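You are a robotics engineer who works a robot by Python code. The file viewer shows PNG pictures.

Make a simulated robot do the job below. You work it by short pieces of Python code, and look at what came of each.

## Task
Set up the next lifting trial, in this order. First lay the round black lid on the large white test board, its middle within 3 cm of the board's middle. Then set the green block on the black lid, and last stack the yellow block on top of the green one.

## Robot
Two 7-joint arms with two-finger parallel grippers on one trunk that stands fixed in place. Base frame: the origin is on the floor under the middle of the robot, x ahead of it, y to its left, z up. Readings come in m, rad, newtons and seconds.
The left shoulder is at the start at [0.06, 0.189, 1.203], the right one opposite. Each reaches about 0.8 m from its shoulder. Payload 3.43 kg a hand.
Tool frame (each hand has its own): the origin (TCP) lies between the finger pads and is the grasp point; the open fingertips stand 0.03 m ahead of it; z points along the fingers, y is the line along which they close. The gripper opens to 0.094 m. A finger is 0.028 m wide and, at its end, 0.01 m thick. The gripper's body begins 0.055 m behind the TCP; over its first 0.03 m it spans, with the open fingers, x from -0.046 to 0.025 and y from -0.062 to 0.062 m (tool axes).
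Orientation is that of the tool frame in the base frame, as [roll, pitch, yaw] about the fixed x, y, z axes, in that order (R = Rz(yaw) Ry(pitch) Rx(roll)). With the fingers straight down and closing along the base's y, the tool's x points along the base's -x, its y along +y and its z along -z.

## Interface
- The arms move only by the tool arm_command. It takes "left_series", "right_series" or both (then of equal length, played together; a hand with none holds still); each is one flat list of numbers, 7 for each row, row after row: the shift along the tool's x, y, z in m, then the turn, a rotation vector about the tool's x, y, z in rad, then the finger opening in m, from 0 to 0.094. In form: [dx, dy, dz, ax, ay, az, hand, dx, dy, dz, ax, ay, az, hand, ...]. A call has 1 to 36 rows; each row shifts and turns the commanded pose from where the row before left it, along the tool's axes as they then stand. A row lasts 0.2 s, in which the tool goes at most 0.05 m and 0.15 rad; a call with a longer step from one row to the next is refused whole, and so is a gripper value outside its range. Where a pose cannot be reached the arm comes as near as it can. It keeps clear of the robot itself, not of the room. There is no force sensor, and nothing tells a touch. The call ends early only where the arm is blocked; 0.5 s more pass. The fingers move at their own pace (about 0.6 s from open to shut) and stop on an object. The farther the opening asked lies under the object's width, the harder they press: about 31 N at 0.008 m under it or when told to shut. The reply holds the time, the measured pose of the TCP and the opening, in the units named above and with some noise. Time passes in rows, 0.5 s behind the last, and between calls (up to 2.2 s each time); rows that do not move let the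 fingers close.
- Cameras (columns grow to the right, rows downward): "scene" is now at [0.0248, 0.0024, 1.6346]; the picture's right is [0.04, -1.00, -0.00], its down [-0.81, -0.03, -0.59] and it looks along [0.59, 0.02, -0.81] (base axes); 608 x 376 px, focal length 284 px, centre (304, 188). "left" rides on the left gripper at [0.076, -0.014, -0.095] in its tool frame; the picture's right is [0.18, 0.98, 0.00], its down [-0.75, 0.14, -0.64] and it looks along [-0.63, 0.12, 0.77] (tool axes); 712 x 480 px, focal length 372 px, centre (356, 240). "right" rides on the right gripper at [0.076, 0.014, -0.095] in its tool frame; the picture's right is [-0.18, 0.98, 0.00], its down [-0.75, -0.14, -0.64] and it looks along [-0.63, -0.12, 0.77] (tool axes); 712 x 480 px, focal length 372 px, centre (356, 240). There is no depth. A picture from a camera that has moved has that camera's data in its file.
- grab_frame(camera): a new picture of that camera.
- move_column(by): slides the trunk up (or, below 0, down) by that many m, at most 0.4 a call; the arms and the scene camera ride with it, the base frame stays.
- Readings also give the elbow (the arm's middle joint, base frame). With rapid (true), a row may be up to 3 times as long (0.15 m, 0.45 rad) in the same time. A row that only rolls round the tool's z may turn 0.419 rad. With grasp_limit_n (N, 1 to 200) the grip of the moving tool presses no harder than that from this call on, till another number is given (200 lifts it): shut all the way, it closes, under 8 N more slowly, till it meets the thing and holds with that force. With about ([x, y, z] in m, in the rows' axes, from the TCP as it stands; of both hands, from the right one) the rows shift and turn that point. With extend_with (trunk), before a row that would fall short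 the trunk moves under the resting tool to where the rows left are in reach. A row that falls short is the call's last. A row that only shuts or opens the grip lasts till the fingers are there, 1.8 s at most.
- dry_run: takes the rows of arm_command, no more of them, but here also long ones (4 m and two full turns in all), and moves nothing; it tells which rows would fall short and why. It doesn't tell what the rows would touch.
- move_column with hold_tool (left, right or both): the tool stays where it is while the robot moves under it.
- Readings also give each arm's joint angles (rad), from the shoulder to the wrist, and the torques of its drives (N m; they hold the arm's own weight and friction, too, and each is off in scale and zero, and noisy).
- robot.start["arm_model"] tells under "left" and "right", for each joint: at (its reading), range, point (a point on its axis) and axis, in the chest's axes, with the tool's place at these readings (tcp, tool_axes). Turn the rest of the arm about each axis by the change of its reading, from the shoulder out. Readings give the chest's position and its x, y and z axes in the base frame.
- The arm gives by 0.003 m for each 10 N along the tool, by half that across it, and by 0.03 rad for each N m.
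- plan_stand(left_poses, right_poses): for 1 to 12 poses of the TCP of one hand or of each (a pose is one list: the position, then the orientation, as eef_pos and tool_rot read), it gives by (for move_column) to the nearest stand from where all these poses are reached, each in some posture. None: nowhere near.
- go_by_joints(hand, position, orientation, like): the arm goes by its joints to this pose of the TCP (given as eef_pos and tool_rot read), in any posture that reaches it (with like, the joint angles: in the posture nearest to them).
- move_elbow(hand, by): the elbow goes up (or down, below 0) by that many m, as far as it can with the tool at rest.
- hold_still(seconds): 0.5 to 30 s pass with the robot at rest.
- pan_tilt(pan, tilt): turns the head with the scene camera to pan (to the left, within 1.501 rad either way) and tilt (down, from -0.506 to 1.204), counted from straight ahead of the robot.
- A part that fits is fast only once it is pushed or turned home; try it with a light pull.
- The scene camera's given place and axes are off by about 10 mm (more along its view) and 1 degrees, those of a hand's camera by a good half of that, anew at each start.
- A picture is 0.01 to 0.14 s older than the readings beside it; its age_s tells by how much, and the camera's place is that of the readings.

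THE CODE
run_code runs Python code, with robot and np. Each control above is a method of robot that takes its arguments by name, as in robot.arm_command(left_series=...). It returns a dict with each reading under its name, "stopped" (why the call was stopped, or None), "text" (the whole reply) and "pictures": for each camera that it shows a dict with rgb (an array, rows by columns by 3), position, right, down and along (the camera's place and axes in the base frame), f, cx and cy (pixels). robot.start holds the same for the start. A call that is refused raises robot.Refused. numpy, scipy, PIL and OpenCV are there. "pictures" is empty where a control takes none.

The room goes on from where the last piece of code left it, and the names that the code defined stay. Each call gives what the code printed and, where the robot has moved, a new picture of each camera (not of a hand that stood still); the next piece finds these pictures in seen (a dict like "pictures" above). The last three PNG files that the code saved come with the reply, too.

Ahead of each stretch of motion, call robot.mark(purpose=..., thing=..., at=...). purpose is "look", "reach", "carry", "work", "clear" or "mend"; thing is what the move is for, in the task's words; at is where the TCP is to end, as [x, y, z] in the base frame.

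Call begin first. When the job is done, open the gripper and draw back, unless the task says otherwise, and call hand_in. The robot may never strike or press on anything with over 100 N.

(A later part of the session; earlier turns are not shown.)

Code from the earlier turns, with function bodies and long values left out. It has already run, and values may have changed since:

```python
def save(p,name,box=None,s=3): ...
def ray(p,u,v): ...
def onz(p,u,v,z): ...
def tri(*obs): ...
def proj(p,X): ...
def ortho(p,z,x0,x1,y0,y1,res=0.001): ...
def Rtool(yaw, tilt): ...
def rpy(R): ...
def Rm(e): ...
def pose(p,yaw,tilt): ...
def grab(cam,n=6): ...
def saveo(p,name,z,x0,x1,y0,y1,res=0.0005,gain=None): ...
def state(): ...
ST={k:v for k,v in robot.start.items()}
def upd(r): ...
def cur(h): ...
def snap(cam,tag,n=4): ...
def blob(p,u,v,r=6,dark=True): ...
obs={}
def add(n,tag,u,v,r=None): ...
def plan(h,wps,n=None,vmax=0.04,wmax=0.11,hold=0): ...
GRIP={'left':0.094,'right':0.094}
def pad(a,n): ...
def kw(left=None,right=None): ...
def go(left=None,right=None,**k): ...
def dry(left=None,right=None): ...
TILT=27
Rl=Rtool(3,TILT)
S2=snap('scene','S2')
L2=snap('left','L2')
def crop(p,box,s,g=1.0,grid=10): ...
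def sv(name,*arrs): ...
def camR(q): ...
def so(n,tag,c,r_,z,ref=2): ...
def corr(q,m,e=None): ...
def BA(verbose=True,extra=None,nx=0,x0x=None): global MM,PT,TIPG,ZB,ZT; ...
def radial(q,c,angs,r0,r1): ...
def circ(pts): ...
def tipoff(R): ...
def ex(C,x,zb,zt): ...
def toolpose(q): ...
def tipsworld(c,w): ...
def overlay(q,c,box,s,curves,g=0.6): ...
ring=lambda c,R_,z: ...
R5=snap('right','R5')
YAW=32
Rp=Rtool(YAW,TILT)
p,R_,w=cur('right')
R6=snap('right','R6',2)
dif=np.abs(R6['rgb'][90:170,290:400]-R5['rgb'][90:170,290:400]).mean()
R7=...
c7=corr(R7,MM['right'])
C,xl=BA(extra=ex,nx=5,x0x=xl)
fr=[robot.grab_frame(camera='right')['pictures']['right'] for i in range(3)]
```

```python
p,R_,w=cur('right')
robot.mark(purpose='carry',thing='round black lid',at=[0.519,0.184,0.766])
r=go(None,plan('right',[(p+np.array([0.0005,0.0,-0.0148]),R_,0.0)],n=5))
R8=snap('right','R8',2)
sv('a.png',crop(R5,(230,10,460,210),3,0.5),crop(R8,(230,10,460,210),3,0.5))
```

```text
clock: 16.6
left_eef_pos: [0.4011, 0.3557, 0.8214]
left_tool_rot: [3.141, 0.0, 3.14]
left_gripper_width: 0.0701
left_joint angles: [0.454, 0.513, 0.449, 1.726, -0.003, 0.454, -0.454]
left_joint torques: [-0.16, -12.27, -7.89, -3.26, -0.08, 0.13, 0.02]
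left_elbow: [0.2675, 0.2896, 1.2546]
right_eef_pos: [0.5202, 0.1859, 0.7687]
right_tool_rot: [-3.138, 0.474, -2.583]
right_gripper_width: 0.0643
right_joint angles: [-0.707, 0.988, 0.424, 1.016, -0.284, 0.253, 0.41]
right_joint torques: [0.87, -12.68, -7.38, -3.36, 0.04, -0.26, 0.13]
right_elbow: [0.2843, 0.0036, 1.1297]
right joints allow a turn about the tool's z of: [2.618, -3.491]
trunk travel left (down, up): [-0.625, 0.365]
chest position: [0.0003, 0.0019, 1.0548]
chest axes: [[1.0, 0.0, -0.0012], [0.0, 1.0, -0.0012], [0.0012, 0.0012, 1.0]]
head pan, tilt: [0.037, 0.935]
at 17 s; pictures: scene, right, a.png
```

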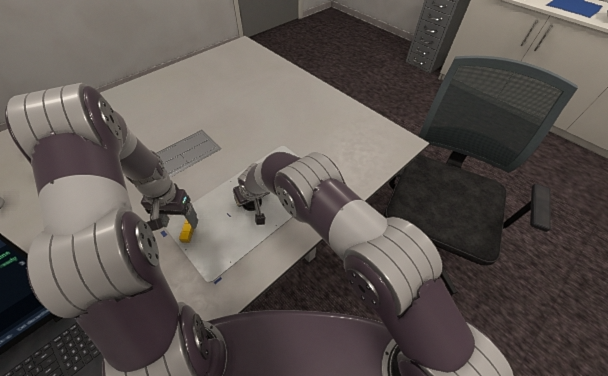

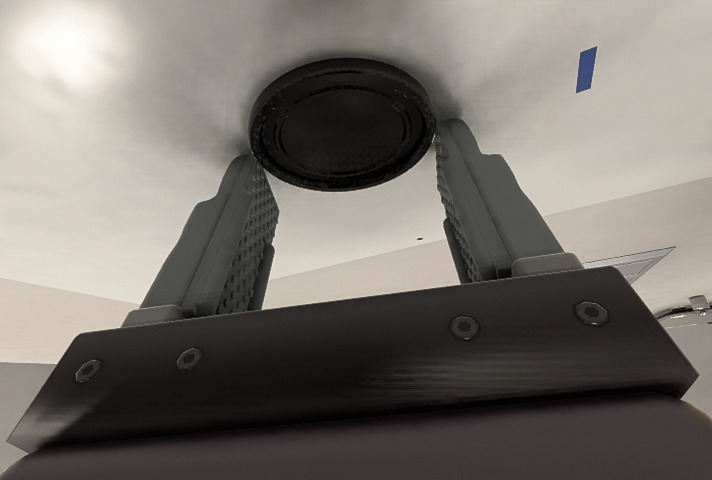

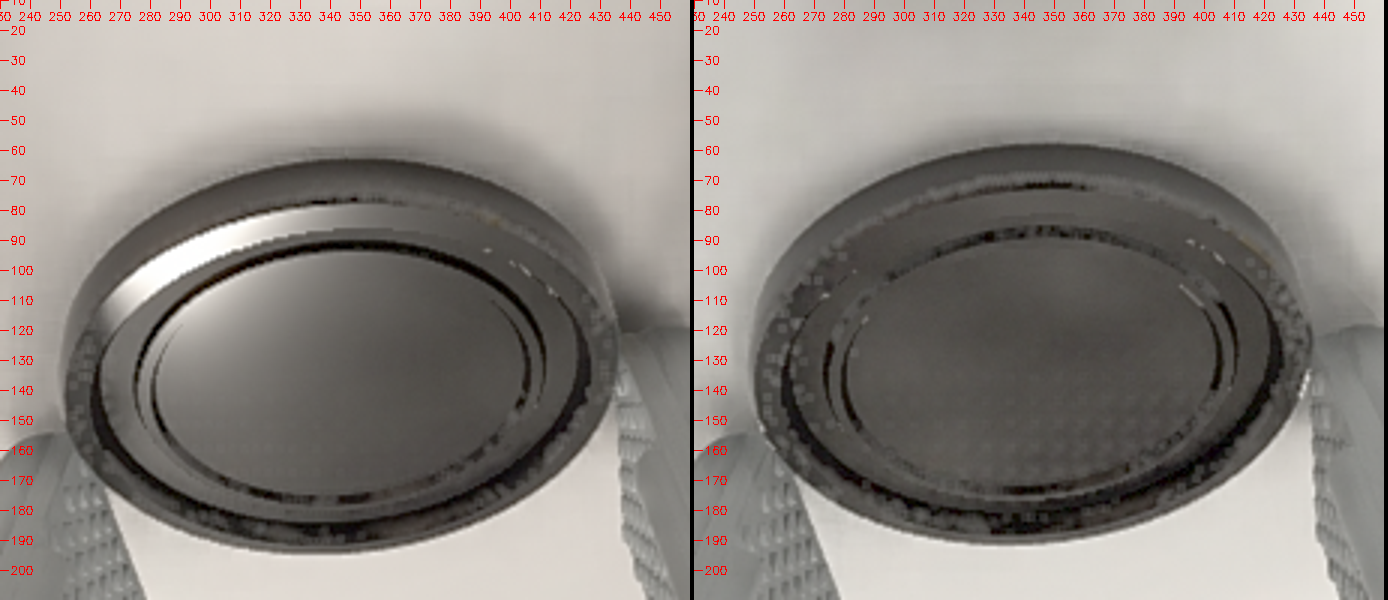

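```python
cR0=C['R0']
for uv in((682.5,92),(639,158.5)): print('bottom',onz(cR0,*uv,ZT))
for h in (0.023,0.025):
    for uv in((700,100),(652,169.5),(672.5,171.5)): print('top',h,onz(cR0,*uv,ZT+h))
cS2=corr(S2,MM['scene'])
saveo(cS2,'a.png',ZT+0.025,0.42,0.58,-0.16,0.0,res=0.0002)
cL2=C['L2']
saveo(cL2,'b.png',ZB+0.025,0.33,0.49,0.28,0.44,res=0.0002)
sv('c.png',crop(L2,(300,30,410,220),6,1.0))
```

```text
bottom [ 0.4608 -0.0839  0.7254]
bottom [ 0.5307 -0.1041  0.7254]
top 0.023 [ 0.4605 -0.0832  0.7484]
top 0.023 [ 0.5315 -0.1036  0.7484]
top 0.023 [ 0.5382 -0.0811  0.7484]
top 0.025 [ 0.4594 -0.0849  0.7504]
top 0.025 [ 0.5301 -0.1052  0.7504]
top 0.025 [ 0.5367 -0.0828  0.7504]
at 17 s; pictures: a.png, b.png, c.png
```

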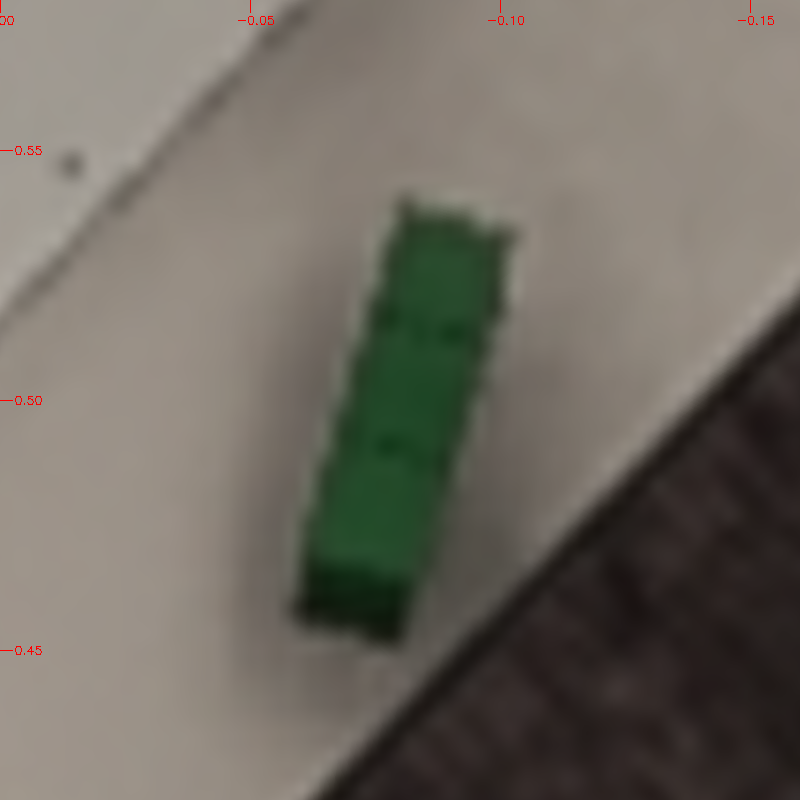

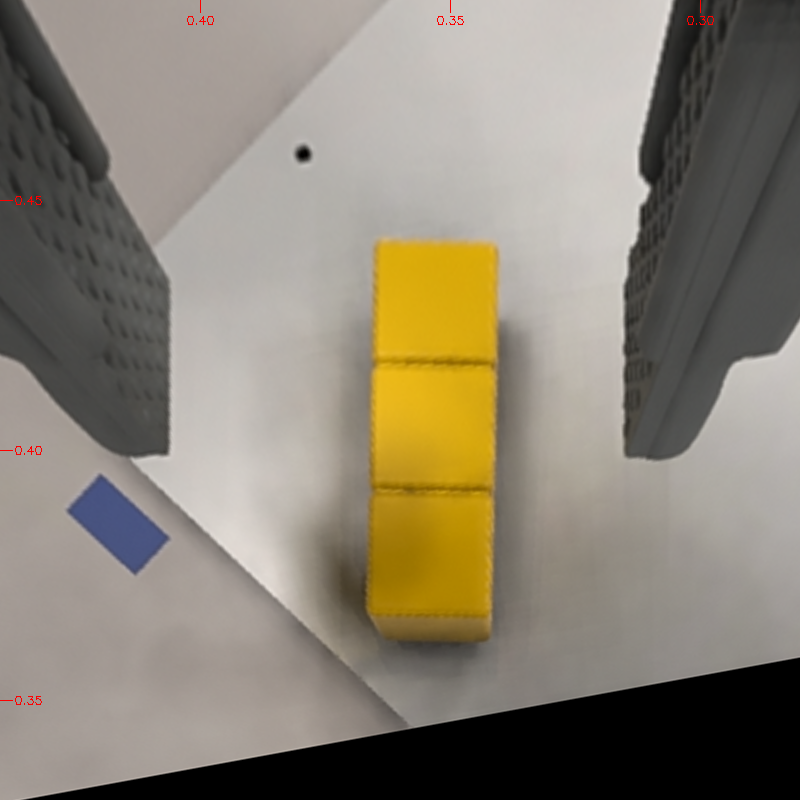

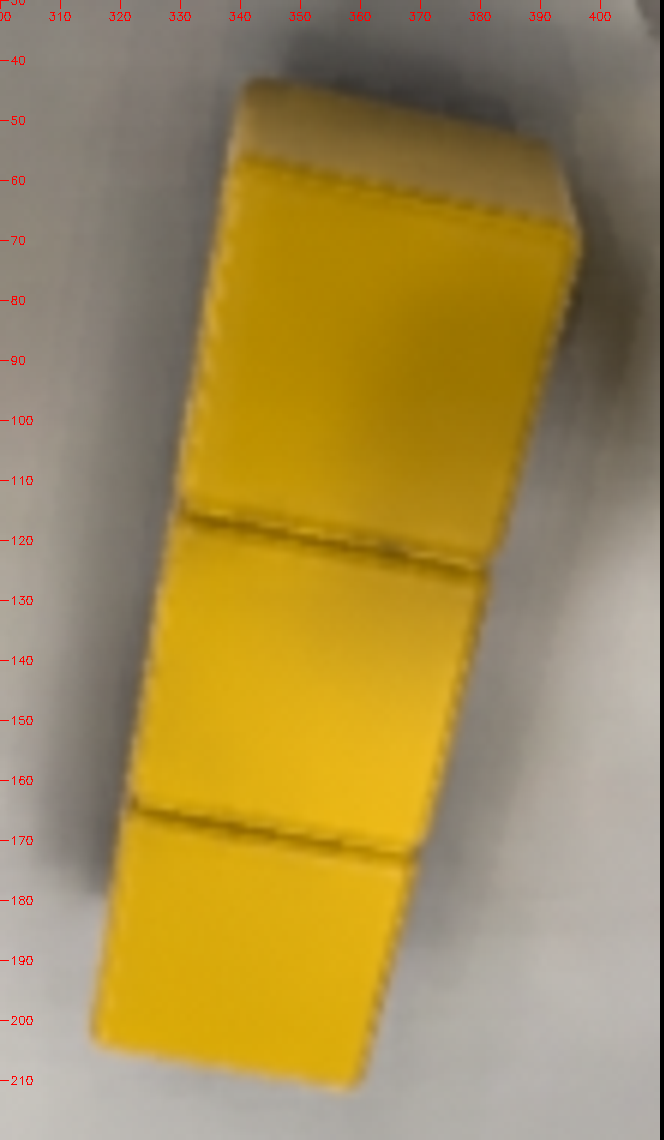

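```python
p,R_,w=cur('right')
up=p+np.array([-0.006,-0.006,0.04])
robot.mark(purpose='clear',thing='round black lid',at=[float(x) for x in up])
d=R_.T@np.array([0,0,0.001])
GRIP['right']=0.082
rows=np.vstack([[list(d)+[0,0,0,0.082],[0,0,0,0,0,0,0.082]],plan('right',[(up,R_,0.082)],n=4)])
r=go(None,rows)
R9=snap('right','R9')
GR=np.array([0.4995,-0.0825]);GY=-16;T2=15
Rg=Rtool(GY,T2);fg=np.array([np.cos(np.radians(GY)),np.sin(np.radians(GY)),0])
gg=np.r_[GR,ZT+0.007]-0.010*fg-tipoff(Rg);print(gg)
preg=gg-0.045*Rg[:,2]
robot.mark(purpose='reach',thing='green block',at=[float(x) for x in gg])
rr=plan('right',[(np.array([0.495,0.03,0.828]),Rtool(5,20),0.07),(preg,Rg,0.06)])
dry(None,rr);r=go(None,rr)
R10=snap('right','R10');S4=snap('scene','S4')
save(R9,'a.png',None,2)
```

```text
clock: 18.2
left_eef_pos: [0.4014, 0.3559, 0.8212]
left_tool_rot: [3.141, -0.002, 3.14]
left_gripper_width: 0.0701
left_joint angles: [0.454, 0.511, 0.449, 1.726, -0.002, 0.454, -0.454]
left_joint torques: [-0.52, -12.65, -7.75, -2.78, -0.03, 0.05, 0.01]
left_elbow: [0.2675, 0.2896, 1.2546]
right_eef_pos: [0.5149, 0.1777, 0.8049]
right_tool_rot: [-3.138, 0.474, -2.583]
right_gripper_width: 0.0823
right_joint angles: [-0.707, 0.859, 0.438, 1.11, -0.264, 0.271, 0.387]
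right_joint torques: [1.53, -16.19, -9.47, -4.38, -0.02, -0.58, 0.12]
right_elbow: [0.2757, -0.0044, 1.1682]
right joints allow a turn about the tool's z of: [2.618, -3.491]
trunk travel left (down, up): [-0.625, 0.365]
chest position: [0.0008, 0.0022, 1.0547]
chest axes: [[1.0, 0.0, -0.0017], [0.0, 1.0, -0.0015], [0.0017, 0.0015, 1.0]]
head pan, tilt: [0.037, 0.935]
[ 0.5    -0.0826  0.7664]
every row is in reach
clock: 21.3
left_eef_pos: [0.4014, 0.3558, 0.8212]
left_tool_rot: [3.141, -0.002, 3.14]
left_gripper_width: 0.0701
left_joint angles: [0.456, 0.513, 0.449, 1.724, -0.002, 0.454, -0.456]
left_joint torques: [-0.32, -12.54, -7.5, -3.11, 0.0, 0.13, 0.0]
left_elbow: [0.2675, 0.2896, 1.2546]
right_eef_pos: [0.4868, -0.0788, 0.8119]
right_tool_rot: [3.139, 0.258, 2.858]
right_gripper_width: 0.0594
right_joint angles: [-0.318, 0.445, 0.733, 1.431, -0.431, 0.342, 0.995]
right_joint torques: [1.72, -12.55, -8.38, -3.32, 0.03, -0.3, 0.05]
right_elbow: [0.2776, -0.1152, 1.2275]
right joints allow a turn about the tool's z of: [2.094, -4.189]
trunk travel left (down, up): [-0.625, 0.365]
chest position: [0.0027, 0.0007, 1.0528]
chest axes: [[1.0, 0.0, -0.0018], [0.0, 1.0, -0.0009], [0.0018, 0.0009, 1.0]]
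head pan, tilt: [0.037, 0.935]
at 21 s; pictures: scene, right, a.png
```

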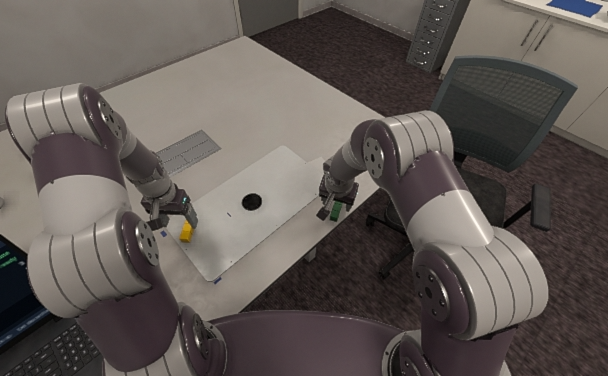

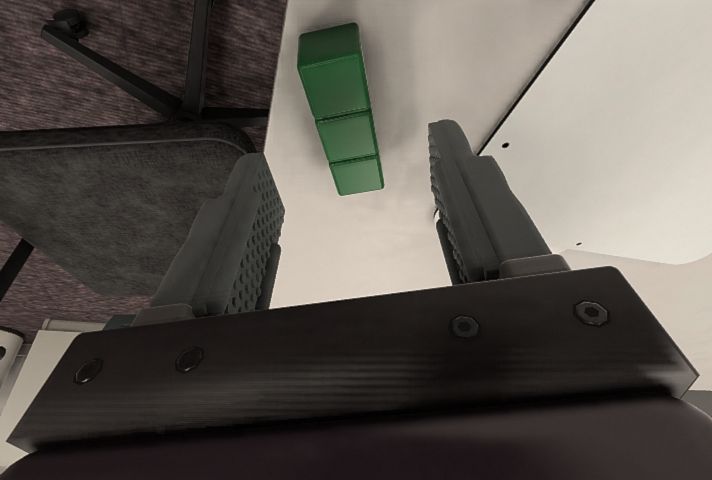

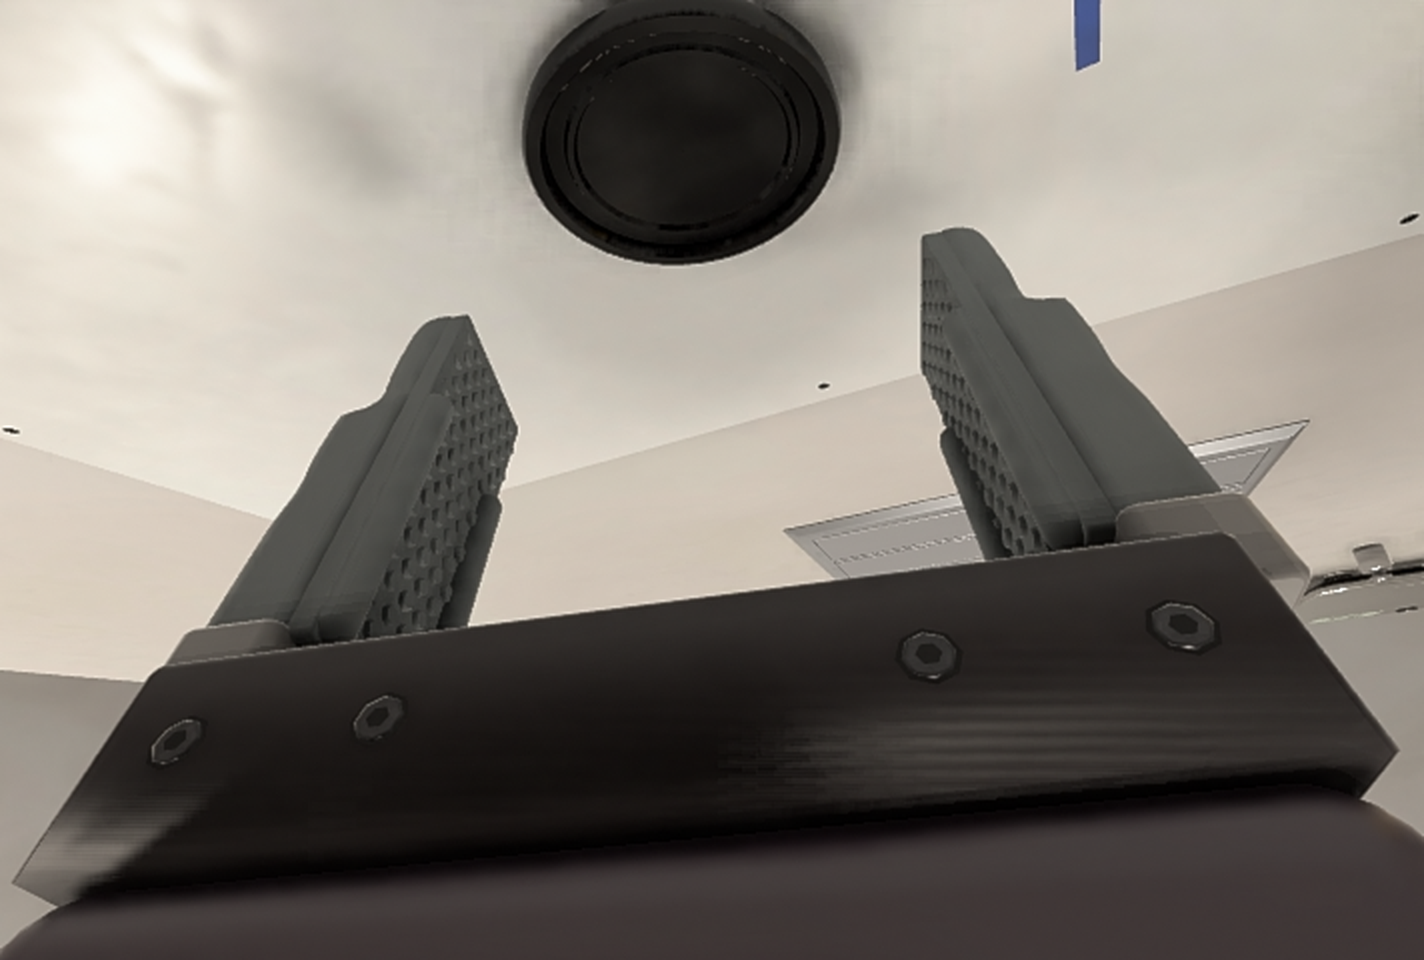

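```python
add('hC','R9',412,193,6);add('hD','R9',704,109,7);add('hF','R9',6,215,5);add('hB','R10',505,145,7);add('hF','R10',579,244,5)
add('tape1','R8',586,70,30);add('hC','R8',419,239,6)
C,xl=BA(extra=ex,nx=5,x0x=xl)
e9=radial(R9,np.array([341,62]),np.radians(np.arange(15,166,8)),70,100)
print('lid',circ(np.array([onz(C['R9'],*p,ZB+xl[3]) for p in e9])),'board',(PT['hA']+PT['hC'])/2,(PT['hE']+PT['hF'])/2)
saveo(C['R10'],'a.png',ZT+0.024,0.42,0.58,-0.16,0.0,res=0.0002)
saveo(corr(S4,MM['scene']),'b.png',ZB,0.2,0.8,-0.22,0.48,res=0.0007)
sv('c.png',crop(R10,(285,10,400,205),6,0.7))
```

```text
big hA S0 [-1.6225 -1.6584]
  big hB S0 [-0.2291 -1.5429]
  big hE S0 [0.2779 1.2942]
  big hF S0 [-0.2135  1.0299]
cost 52.026782127323585 168
scene [-0.0061 -0.0022  0.0018  0.0056  0.0072 -0.0165] [0.0056 0.0057 0.0025 0.0057 0.0054 0.0033]
left [-0.0001  0.0031  0.0018 -0.0096 -0.0049 -0.0016] [0.0005 0.0013 0.0009 0.0039 0.0028 0.0022]
right [-0.0009  0.0035  0.0021 -0.0067  0.011   0.0026] [0.0005 0.0012 0.001  0.0027 0.0026 0.0016]
zb,th,tip [ 0.7302  0.0039  0.0167 -0.0103  0.0301] [0.0012 0.0007 0.0011 0.0011 0.0009]
extra [ 0.7172 -0.1542  0.0325  0.0045  0.0334] [0.0015 0.0006 0.0002 0.0006 0.0006]
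lid (array([0.5208, 0.1855]), np.float64(0.032596100669984196), np.float64(9.160440195394917e-05)) board [0.521  0.184  0.7301] [0.5212 0.1838 0.7303]
at 21 s; pictures: a.png, b.png, c.png
```

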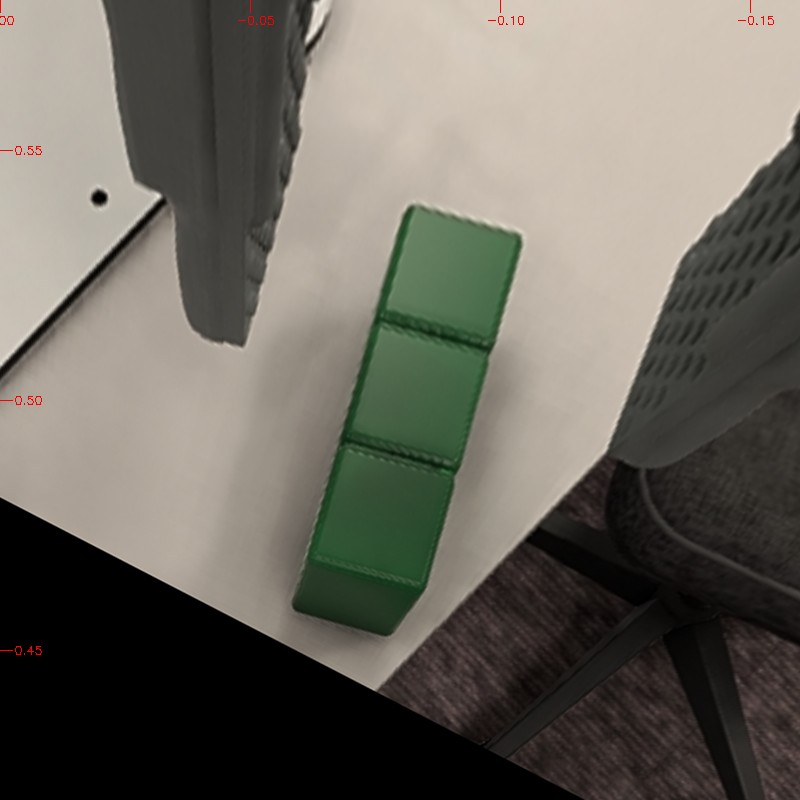

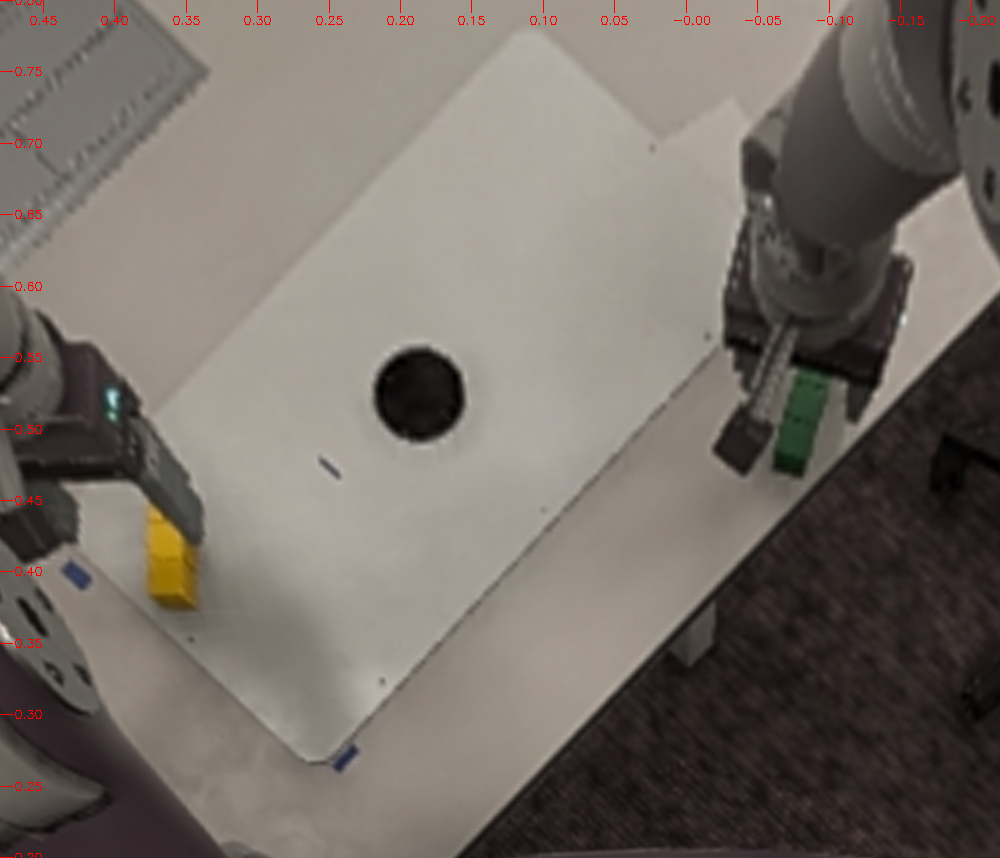

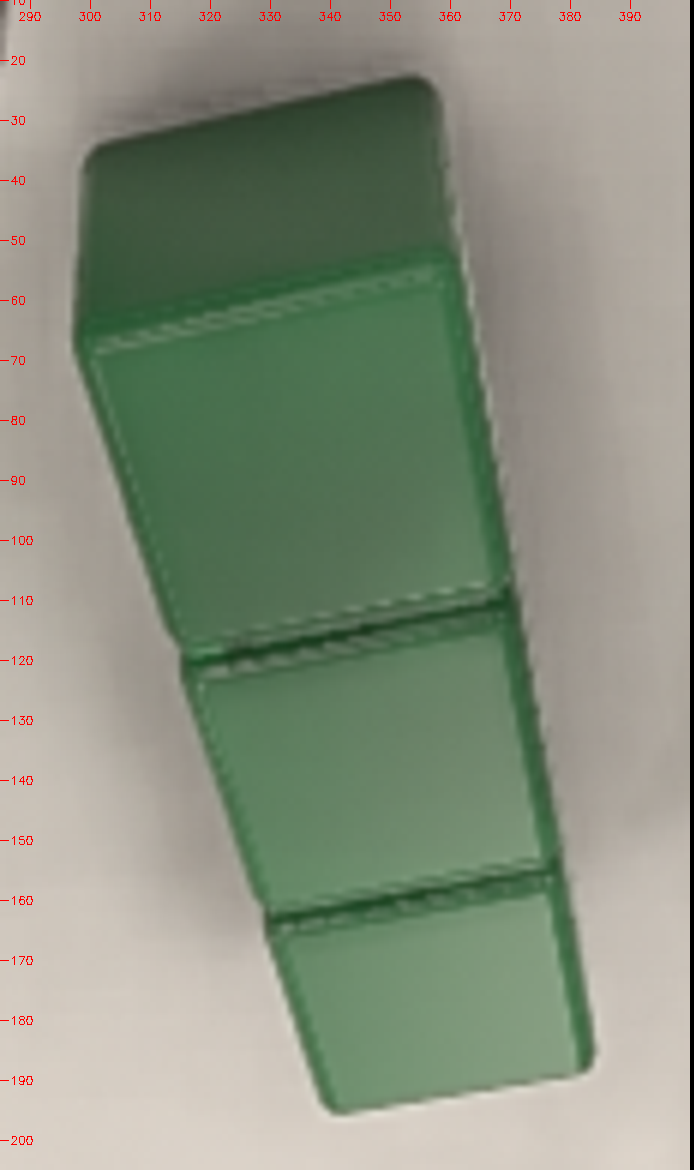

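```python
LIDB=np.array([0.5208,0.1855])
GR=np.array([0.5009,-0.0833]);GY=-15.7
Rg=Rtool(GY,T2);fg=np.array([np.cos(np.radians(GY)),np.sin(np.radians(GY)),0])
gg=np.r_[GR,ZT+0.007]-0.011*fg-tipoff(Rg);print(gg,ZT,ZB)
robot.mark(purpose='reach',thing='green block',at=[float(x) for x in gg])
rows=plan('right',[(gg,Rg,0.045)],n=5)
rows=np.vstack([rows,[[0]*6+[0.0]],[[0]*6+[0.0]]])
r=go(None,rows,grasp_limit_n=15)
R11=snap('right','R11')
c11=corr(R11,MM['right'])
saveo(c11,'a.png',ZT+0.024,0.42,0.58,-0.16,0.0,res=0.0002)
```

```text
[ 0.4983 -0.0826  0.7667] 0.7263075560080905 0.7302254193699828
clock: 24.3
left_eef_pos: [0.4014, 0.3558, 0.8212]
left_tool_rot: [3.141, -0.002, 3.14]
left_gripper_width: 0.0701
left_joint angles: [0.456, 0.513, 0.449, 1.726, -0.002, 0.454, -0.457]
left_joint torques: [-0.53, -12.46, -7.56, -2.76, -0.07, 0.03, 0.03]
left_elbow: [0.2675, 0.2896, 1.2546]
right_eef_pos: [0.4992, -0.0821, 0.765]
right_tool_rot: [-3.137, 0.264, 2.872]
right_gripper_width: 0.024
right_joint angles: [-0.304, 0.572, 0.778, 1.311, -0.522, 0.293, 1.059]
right_joint torques: [1.44, -13.12, -8.52, -3.42, 0.0, -0.21, 0.1]
right_elbow: [0.2957, -0.115, 1.1918]
right joints allow a turn about the tool's z of: [2.094, -4.363]
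trunk travel left (down, up): [-0.625, 0.365]
chest position: [0.0028, 0.0007, 1.0528]
chest axes: [[1.0, 0.0, -0.0019], [0.0, 1.0, -0.0009], [0.0019, 0.0009, 1.0]]
head pan, tilt: [0.037, 0.935]
at 24 s; pictures: scene, right, a.png
```

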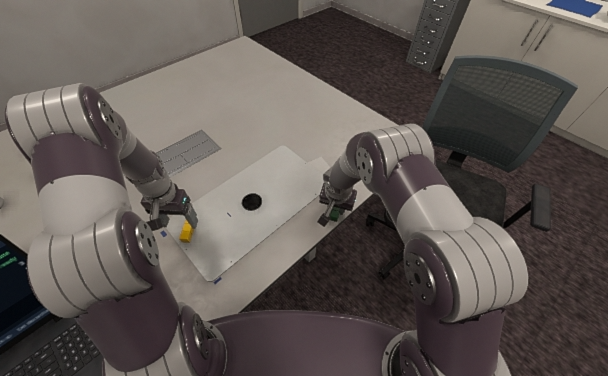

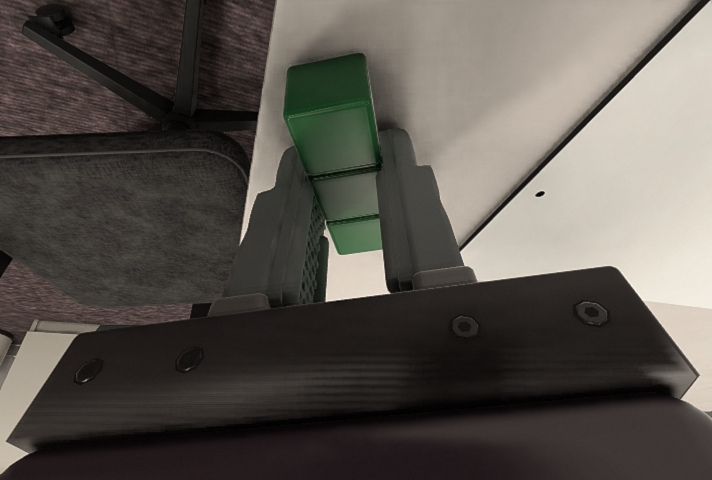

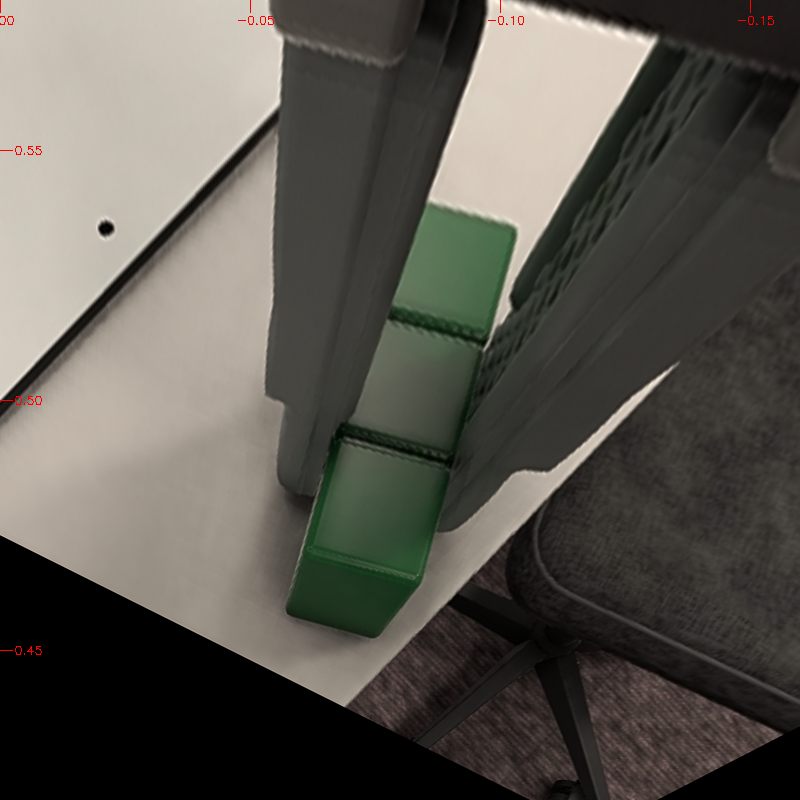

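```python
p,R_,w=cur('right');PG=np.array([0.499,-0.0823,0.7655])
PY=28;fp_=np.array([np.cos(np.radians(PY)),np.sin(np.radians(PY)),0])
Rpl=Rtool(PY,T2)
place=np.r_[LIDB,PG[2]+0.004+0.0055]-0.0028*fp_;print(place)
robot.mark(purpose='carry',thing='green block',at=[float(x) for x in place])
rr=plan('right',[(p+np.array([0.0,0.004,0.03]),Rg,0.0),(np.array([0.505,0.04,0.815]),Rtool(6,T2),0.0),(np.array([0.517,0.165,0.805]),Rtool(PY-2,T2),0.0),(place+np.array([0,0,0.012]),Rpl,0.0)],vmax=0.035)
dry(None,rr);r=go(None,rr)
R12=snap('right','R12');c12=corr(R12,MM['right'])
saveo(c12,'a.png',ZB+0.0045,0.44,0.60,0.105,0.265,res=0.0002,gain=(0,150))
sv('b.png',crop(R11,(230,0,460,270),3,0.6),crop(R12,(230,0,460,270),3,0.6))
```

```text
[0.5183 0.1842 0.775 ]
every row is in reach
clock: 27.2
left_eef_pos: [0.4014, 0.3558, 0.8212]
left_tool_rot: [3.141, -0.002, 3.14]
left_gripper_width: 0.0701
left_joint angles: [0.454, 0.511, 0.449, 1.728, -0.003, 0.454, -0.454]
left_joint torques: [-0.69, -12.29, -7.83, -3.13, -0.04, 0.13, -0.07]
left_elbow: [0.2675, 0.2896, 1.2546]
right_eef_pos: [0.5194, 0.1852, 0.7892]
right_tool_rot: [3.14, 0.262, -2.655]
right_gripper_width: 0.024
right_joint angles: [-0.703, 1.07, 0.309, 0.85, -0.089, 0.654, 0.283]
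right_joint torques: [1.54, -16.8, -10.04, -5.23, 0.01, -0.43, 0.1]
right_elbow: [0.2903, 0.0064, 1.1281]
right joints allow a turn about the tool's z of: [2.618, -3.142]
trunk travel left (down, up): [-0.625, 0.365]
chest position: [0.0019, 0.0018, 1.0537]
chest axes: [[1.0, 0.0, -0.0019], [0.0, 1.0, -0.0016], [0.0019, 0.0016, 1.0]]
head pan, tilt: [0.037, 0.935]
at 27 s; pictures: scene, right, a.png, b.png
```

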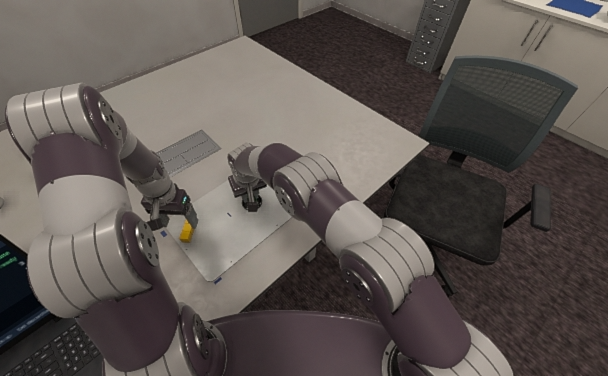

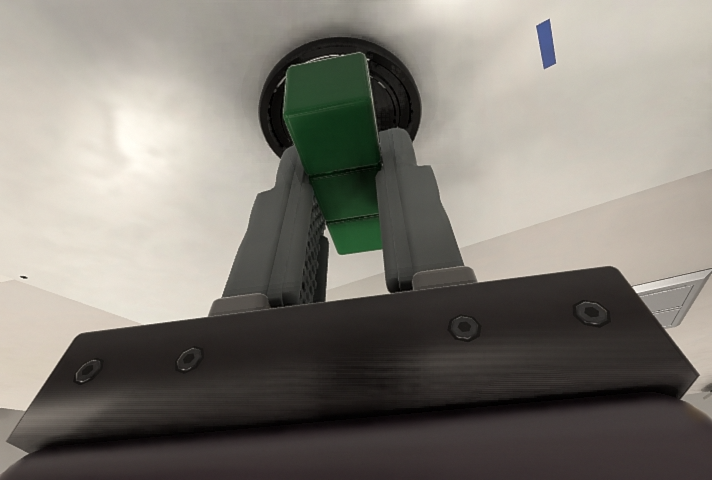

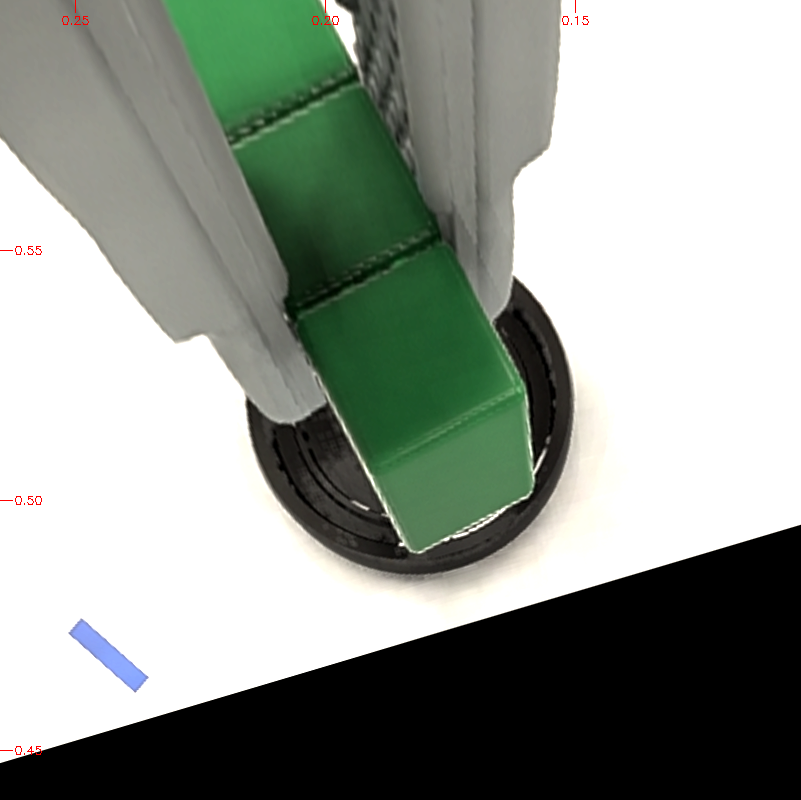

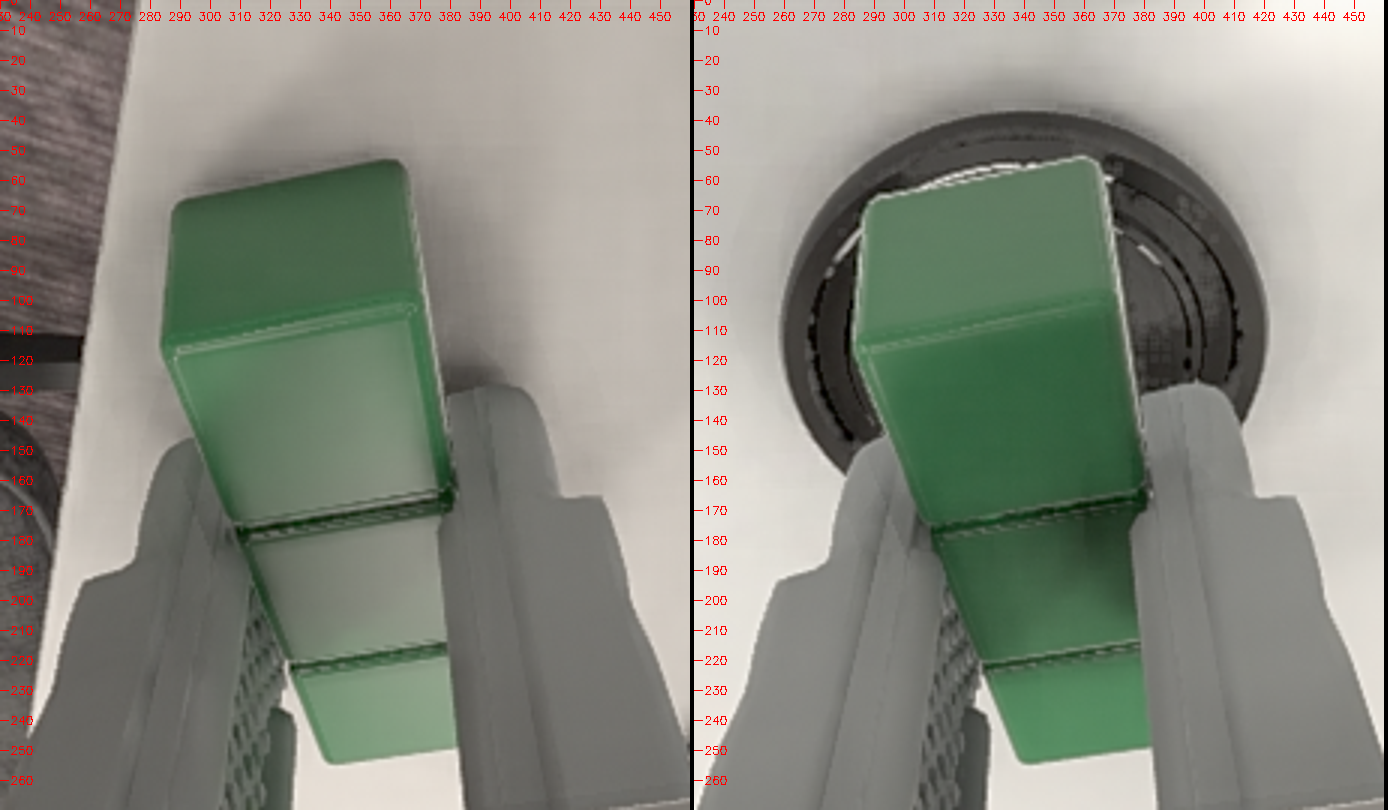

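```python
def carry_pt(X,ca,cb): return np.array(cb['position'])+camR(cb)@camR(ca).T@(np.array(X)-ca['position'])
Bc=carry_pt([0.502,-0.0822,ZT],c11,c12)
e12=radial(R12,np.array([340,108]),np.radians(np.r_[np.arange(190,350,8)]),74,104)
pts=np.array([onz(c12,*p_,ZB) for p_ in e12]);cc=circ(pts);print(Bc,cc)
from scipy.optimize import least_squares as ls
cfix=ls(lambda c:np.linalg.norm(pts[:,:2]-c,axis=1)-0.0333,cc[0]).x;print(cfix)
print(onz(c12,*blob(R12,546,43,30),ZB),PT['tape1'],toolpose(R12)[0],toolpose(R11)[0])
```

```text
[0.5199 0.1854 0.7494] (array([0.5205, 0.1833]), np.float64(0.0328618712472479), np.float64(0.0010208934339474998))
[0.5211 0.1835]
[0.4701 0.2462 0.7302] [0.4694 0.2487 0.7302] [0.5181 0.1845 0.7886] [ 0.4999 -0.0813  0.7655]
at 27 s; pictures: none, as the robot has not moved
```

```python
p,R_,w=cur('right')
r=go(None,plan('right',[(p+np.array([0.0008,-0.0017,-0.0143]),R_,0.0)],n=5))
R13=snap('right','R13');c13=corr(R13,MM['right']);print(carry_pt([0.502,-0.0822,ZT],c11,c13))
sv('b.png',crop(R12,(230,0,460,270),3,0.6),crop(R13,(230,0,460,270),3,0.6))
```

```text
clock: 28.5
left_eef_pos: [0.4012, 0.3559, 0.8214]
left_tool_rot: [3.141, -0.002, 3.14]
left_gripper_width: 0.0701
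left_joint angles: [0.454, 0.511, 0.449, 1.726, -0.003, 0.454, -0.454]
left_joint torques: [-0.66, -12.18, -7.54, -3.21, -0.05, 0.08, 0.0]
left_elbow: [0.2675, 0.2896, 1.2546]
right_eef_pos: [0.5186, 0.1824, 0.7747]
right_tool_rot: [-3.141, 0.263, -2.655]
right_gripper_width: 0.024
right_joint angles: [-0.698, 1.101, 0.311, 0.834, -0.091, 0.637, 0.281]
right_joint torques: [1.41, -15.59, -8.88, -4.53, -0.02, -0.39, 0.13]
right_elbow: [0.2925, 0.0077, 1.1165]
right joints allow a turn about the tool's z of: [2.618, -3.142]
trunk travel left (down, up): [-0.625, 0.365]
chest position: [0.0016, 0.0018, 1.0537]
chest axes: [[1.0, 0.0, -0.0016], [0.0, 1.0, -0.0015], [0.0016, 0.0015, 1.0]]
head pan, tilt: [0.037, 0.935]
[0.5229 0.1841 0.7369]
at 29 s; pictures: scene, right, b.png
```

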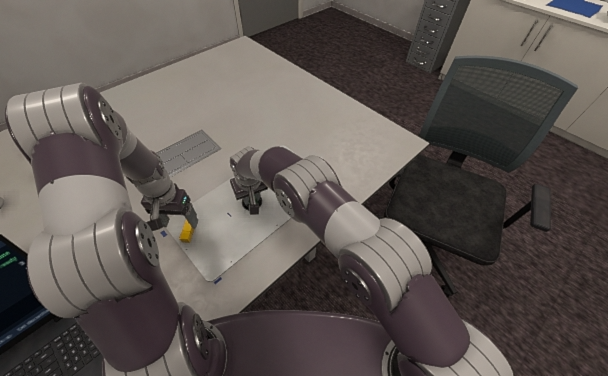

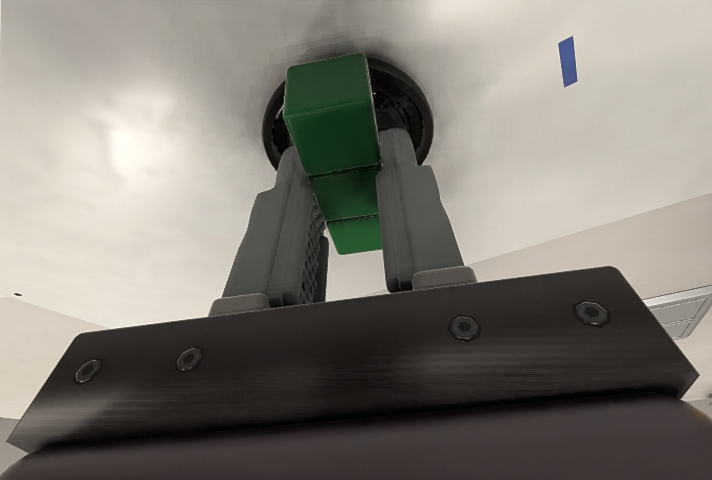

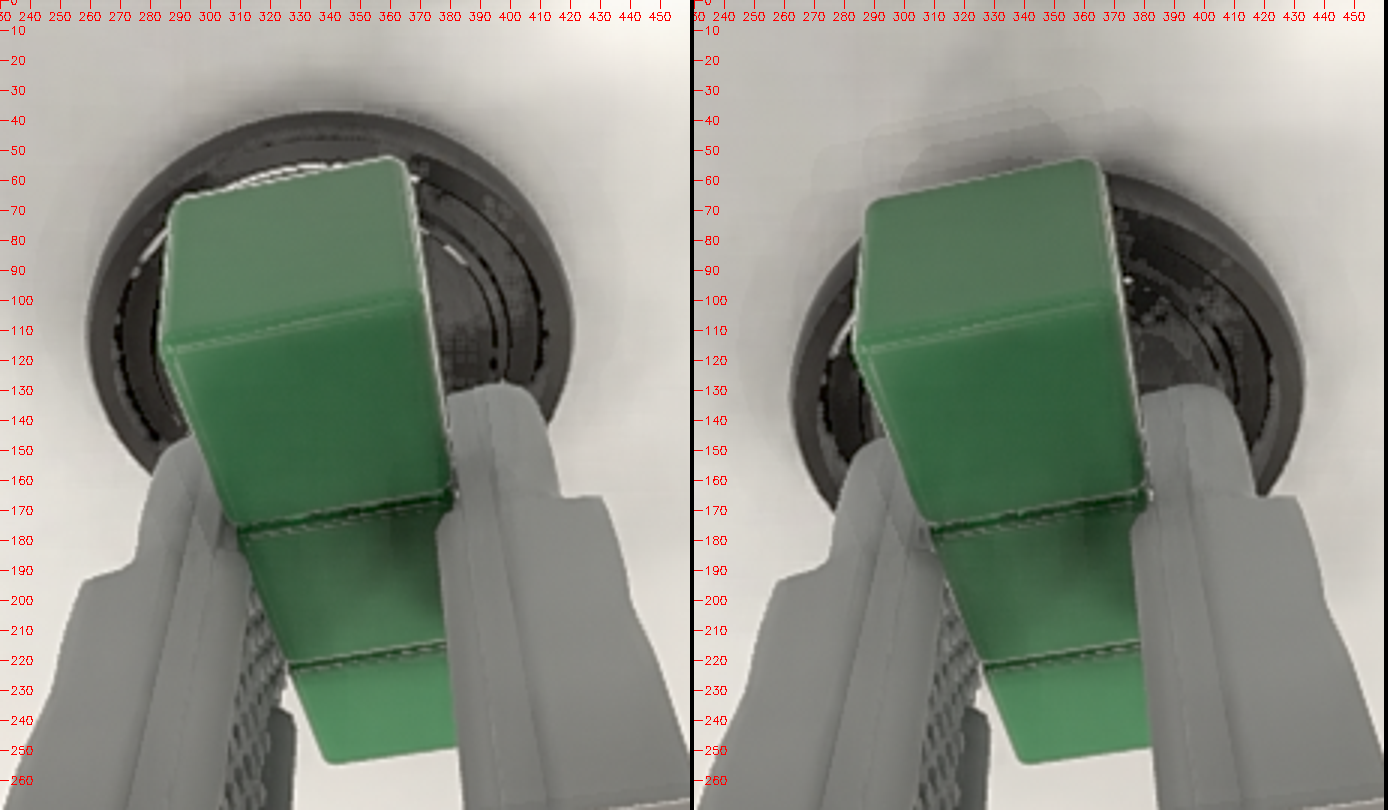

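```python
p,R_,w=cur('right')
up=p-0.055*R_[:,2]
robot.mark(purpose='clear',thing='green block',at=[float(x) for x in up])
GRIP['right']=0.055
rows=np.vstack([[[0]*6+[0.055]],plan('right',[(up,R_,0.055)],n=5)])
r=go(None,rows)
R14=snap('right','R14');c14=corr(R14,MM['right'])
saveo(c14,'a.png',ZB+0.0055+0.024,0.44,0.60,0.105,0.265,res=0.0002,gain=(0,180))
saveo(c14,'b.png',ZB+0.0045,0.44,0.60,0.105,0.265,res=0.0002,gain=(0,180))
L3=snap('left','L3')
saveo(corr(L3,MM['left']),'c.png',ZB+0.025,0.33,0.49,0.28,0.44,res=0.0002)
```

```text
clock: 30.4
left_eef_pos: [0.4015, 0.356, 0.8211]
left_tool_rot: [3.141, -0.002, 3.14]
left_gripper_width: 0.0701
left_joint angles: [0.454, 0.511, 0.449, 1.726, -0.002, 0.454, -0.454]
left_joint torques: [-0.58, -12.72, -7.5, -2.76, -0.08, 0.05, 0.01]
left_elbow: [0.2675, 0.2896, 1.2546]
right_eef_pos: [0.5073, 0.1763, 0.8276]
right_tool_rot: [-3.141, 0.263, -2.655]
right_gripper_width: 0.055
right_joint angles: [-0.705, 0.916, 0.351, 0.967, -0.094, 0.651, 0.286]
right_joint torques: [1.2, -16.69, -9.75, -4.66, 0.04, -0.35, 0.13]
right_elbow: [0.2811, -0.0004, 1.1655]
right joints allow a turn about the tool's z of: [2.618, -3.142]
trunk travel left (down, up): [-0.625, 0.365]
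chest position: [0.0019, 0.0019, 1.0537]
chest axes: [[1.0, 0.0, -0.0019], [0.0, 1.0, -0.0016], [0.0019, 0.0016, 1.0]]
head pan, tilt: [0.037, 0.935]
at 30 s; pictures: scene, right, a.png, b.png, c.png
```

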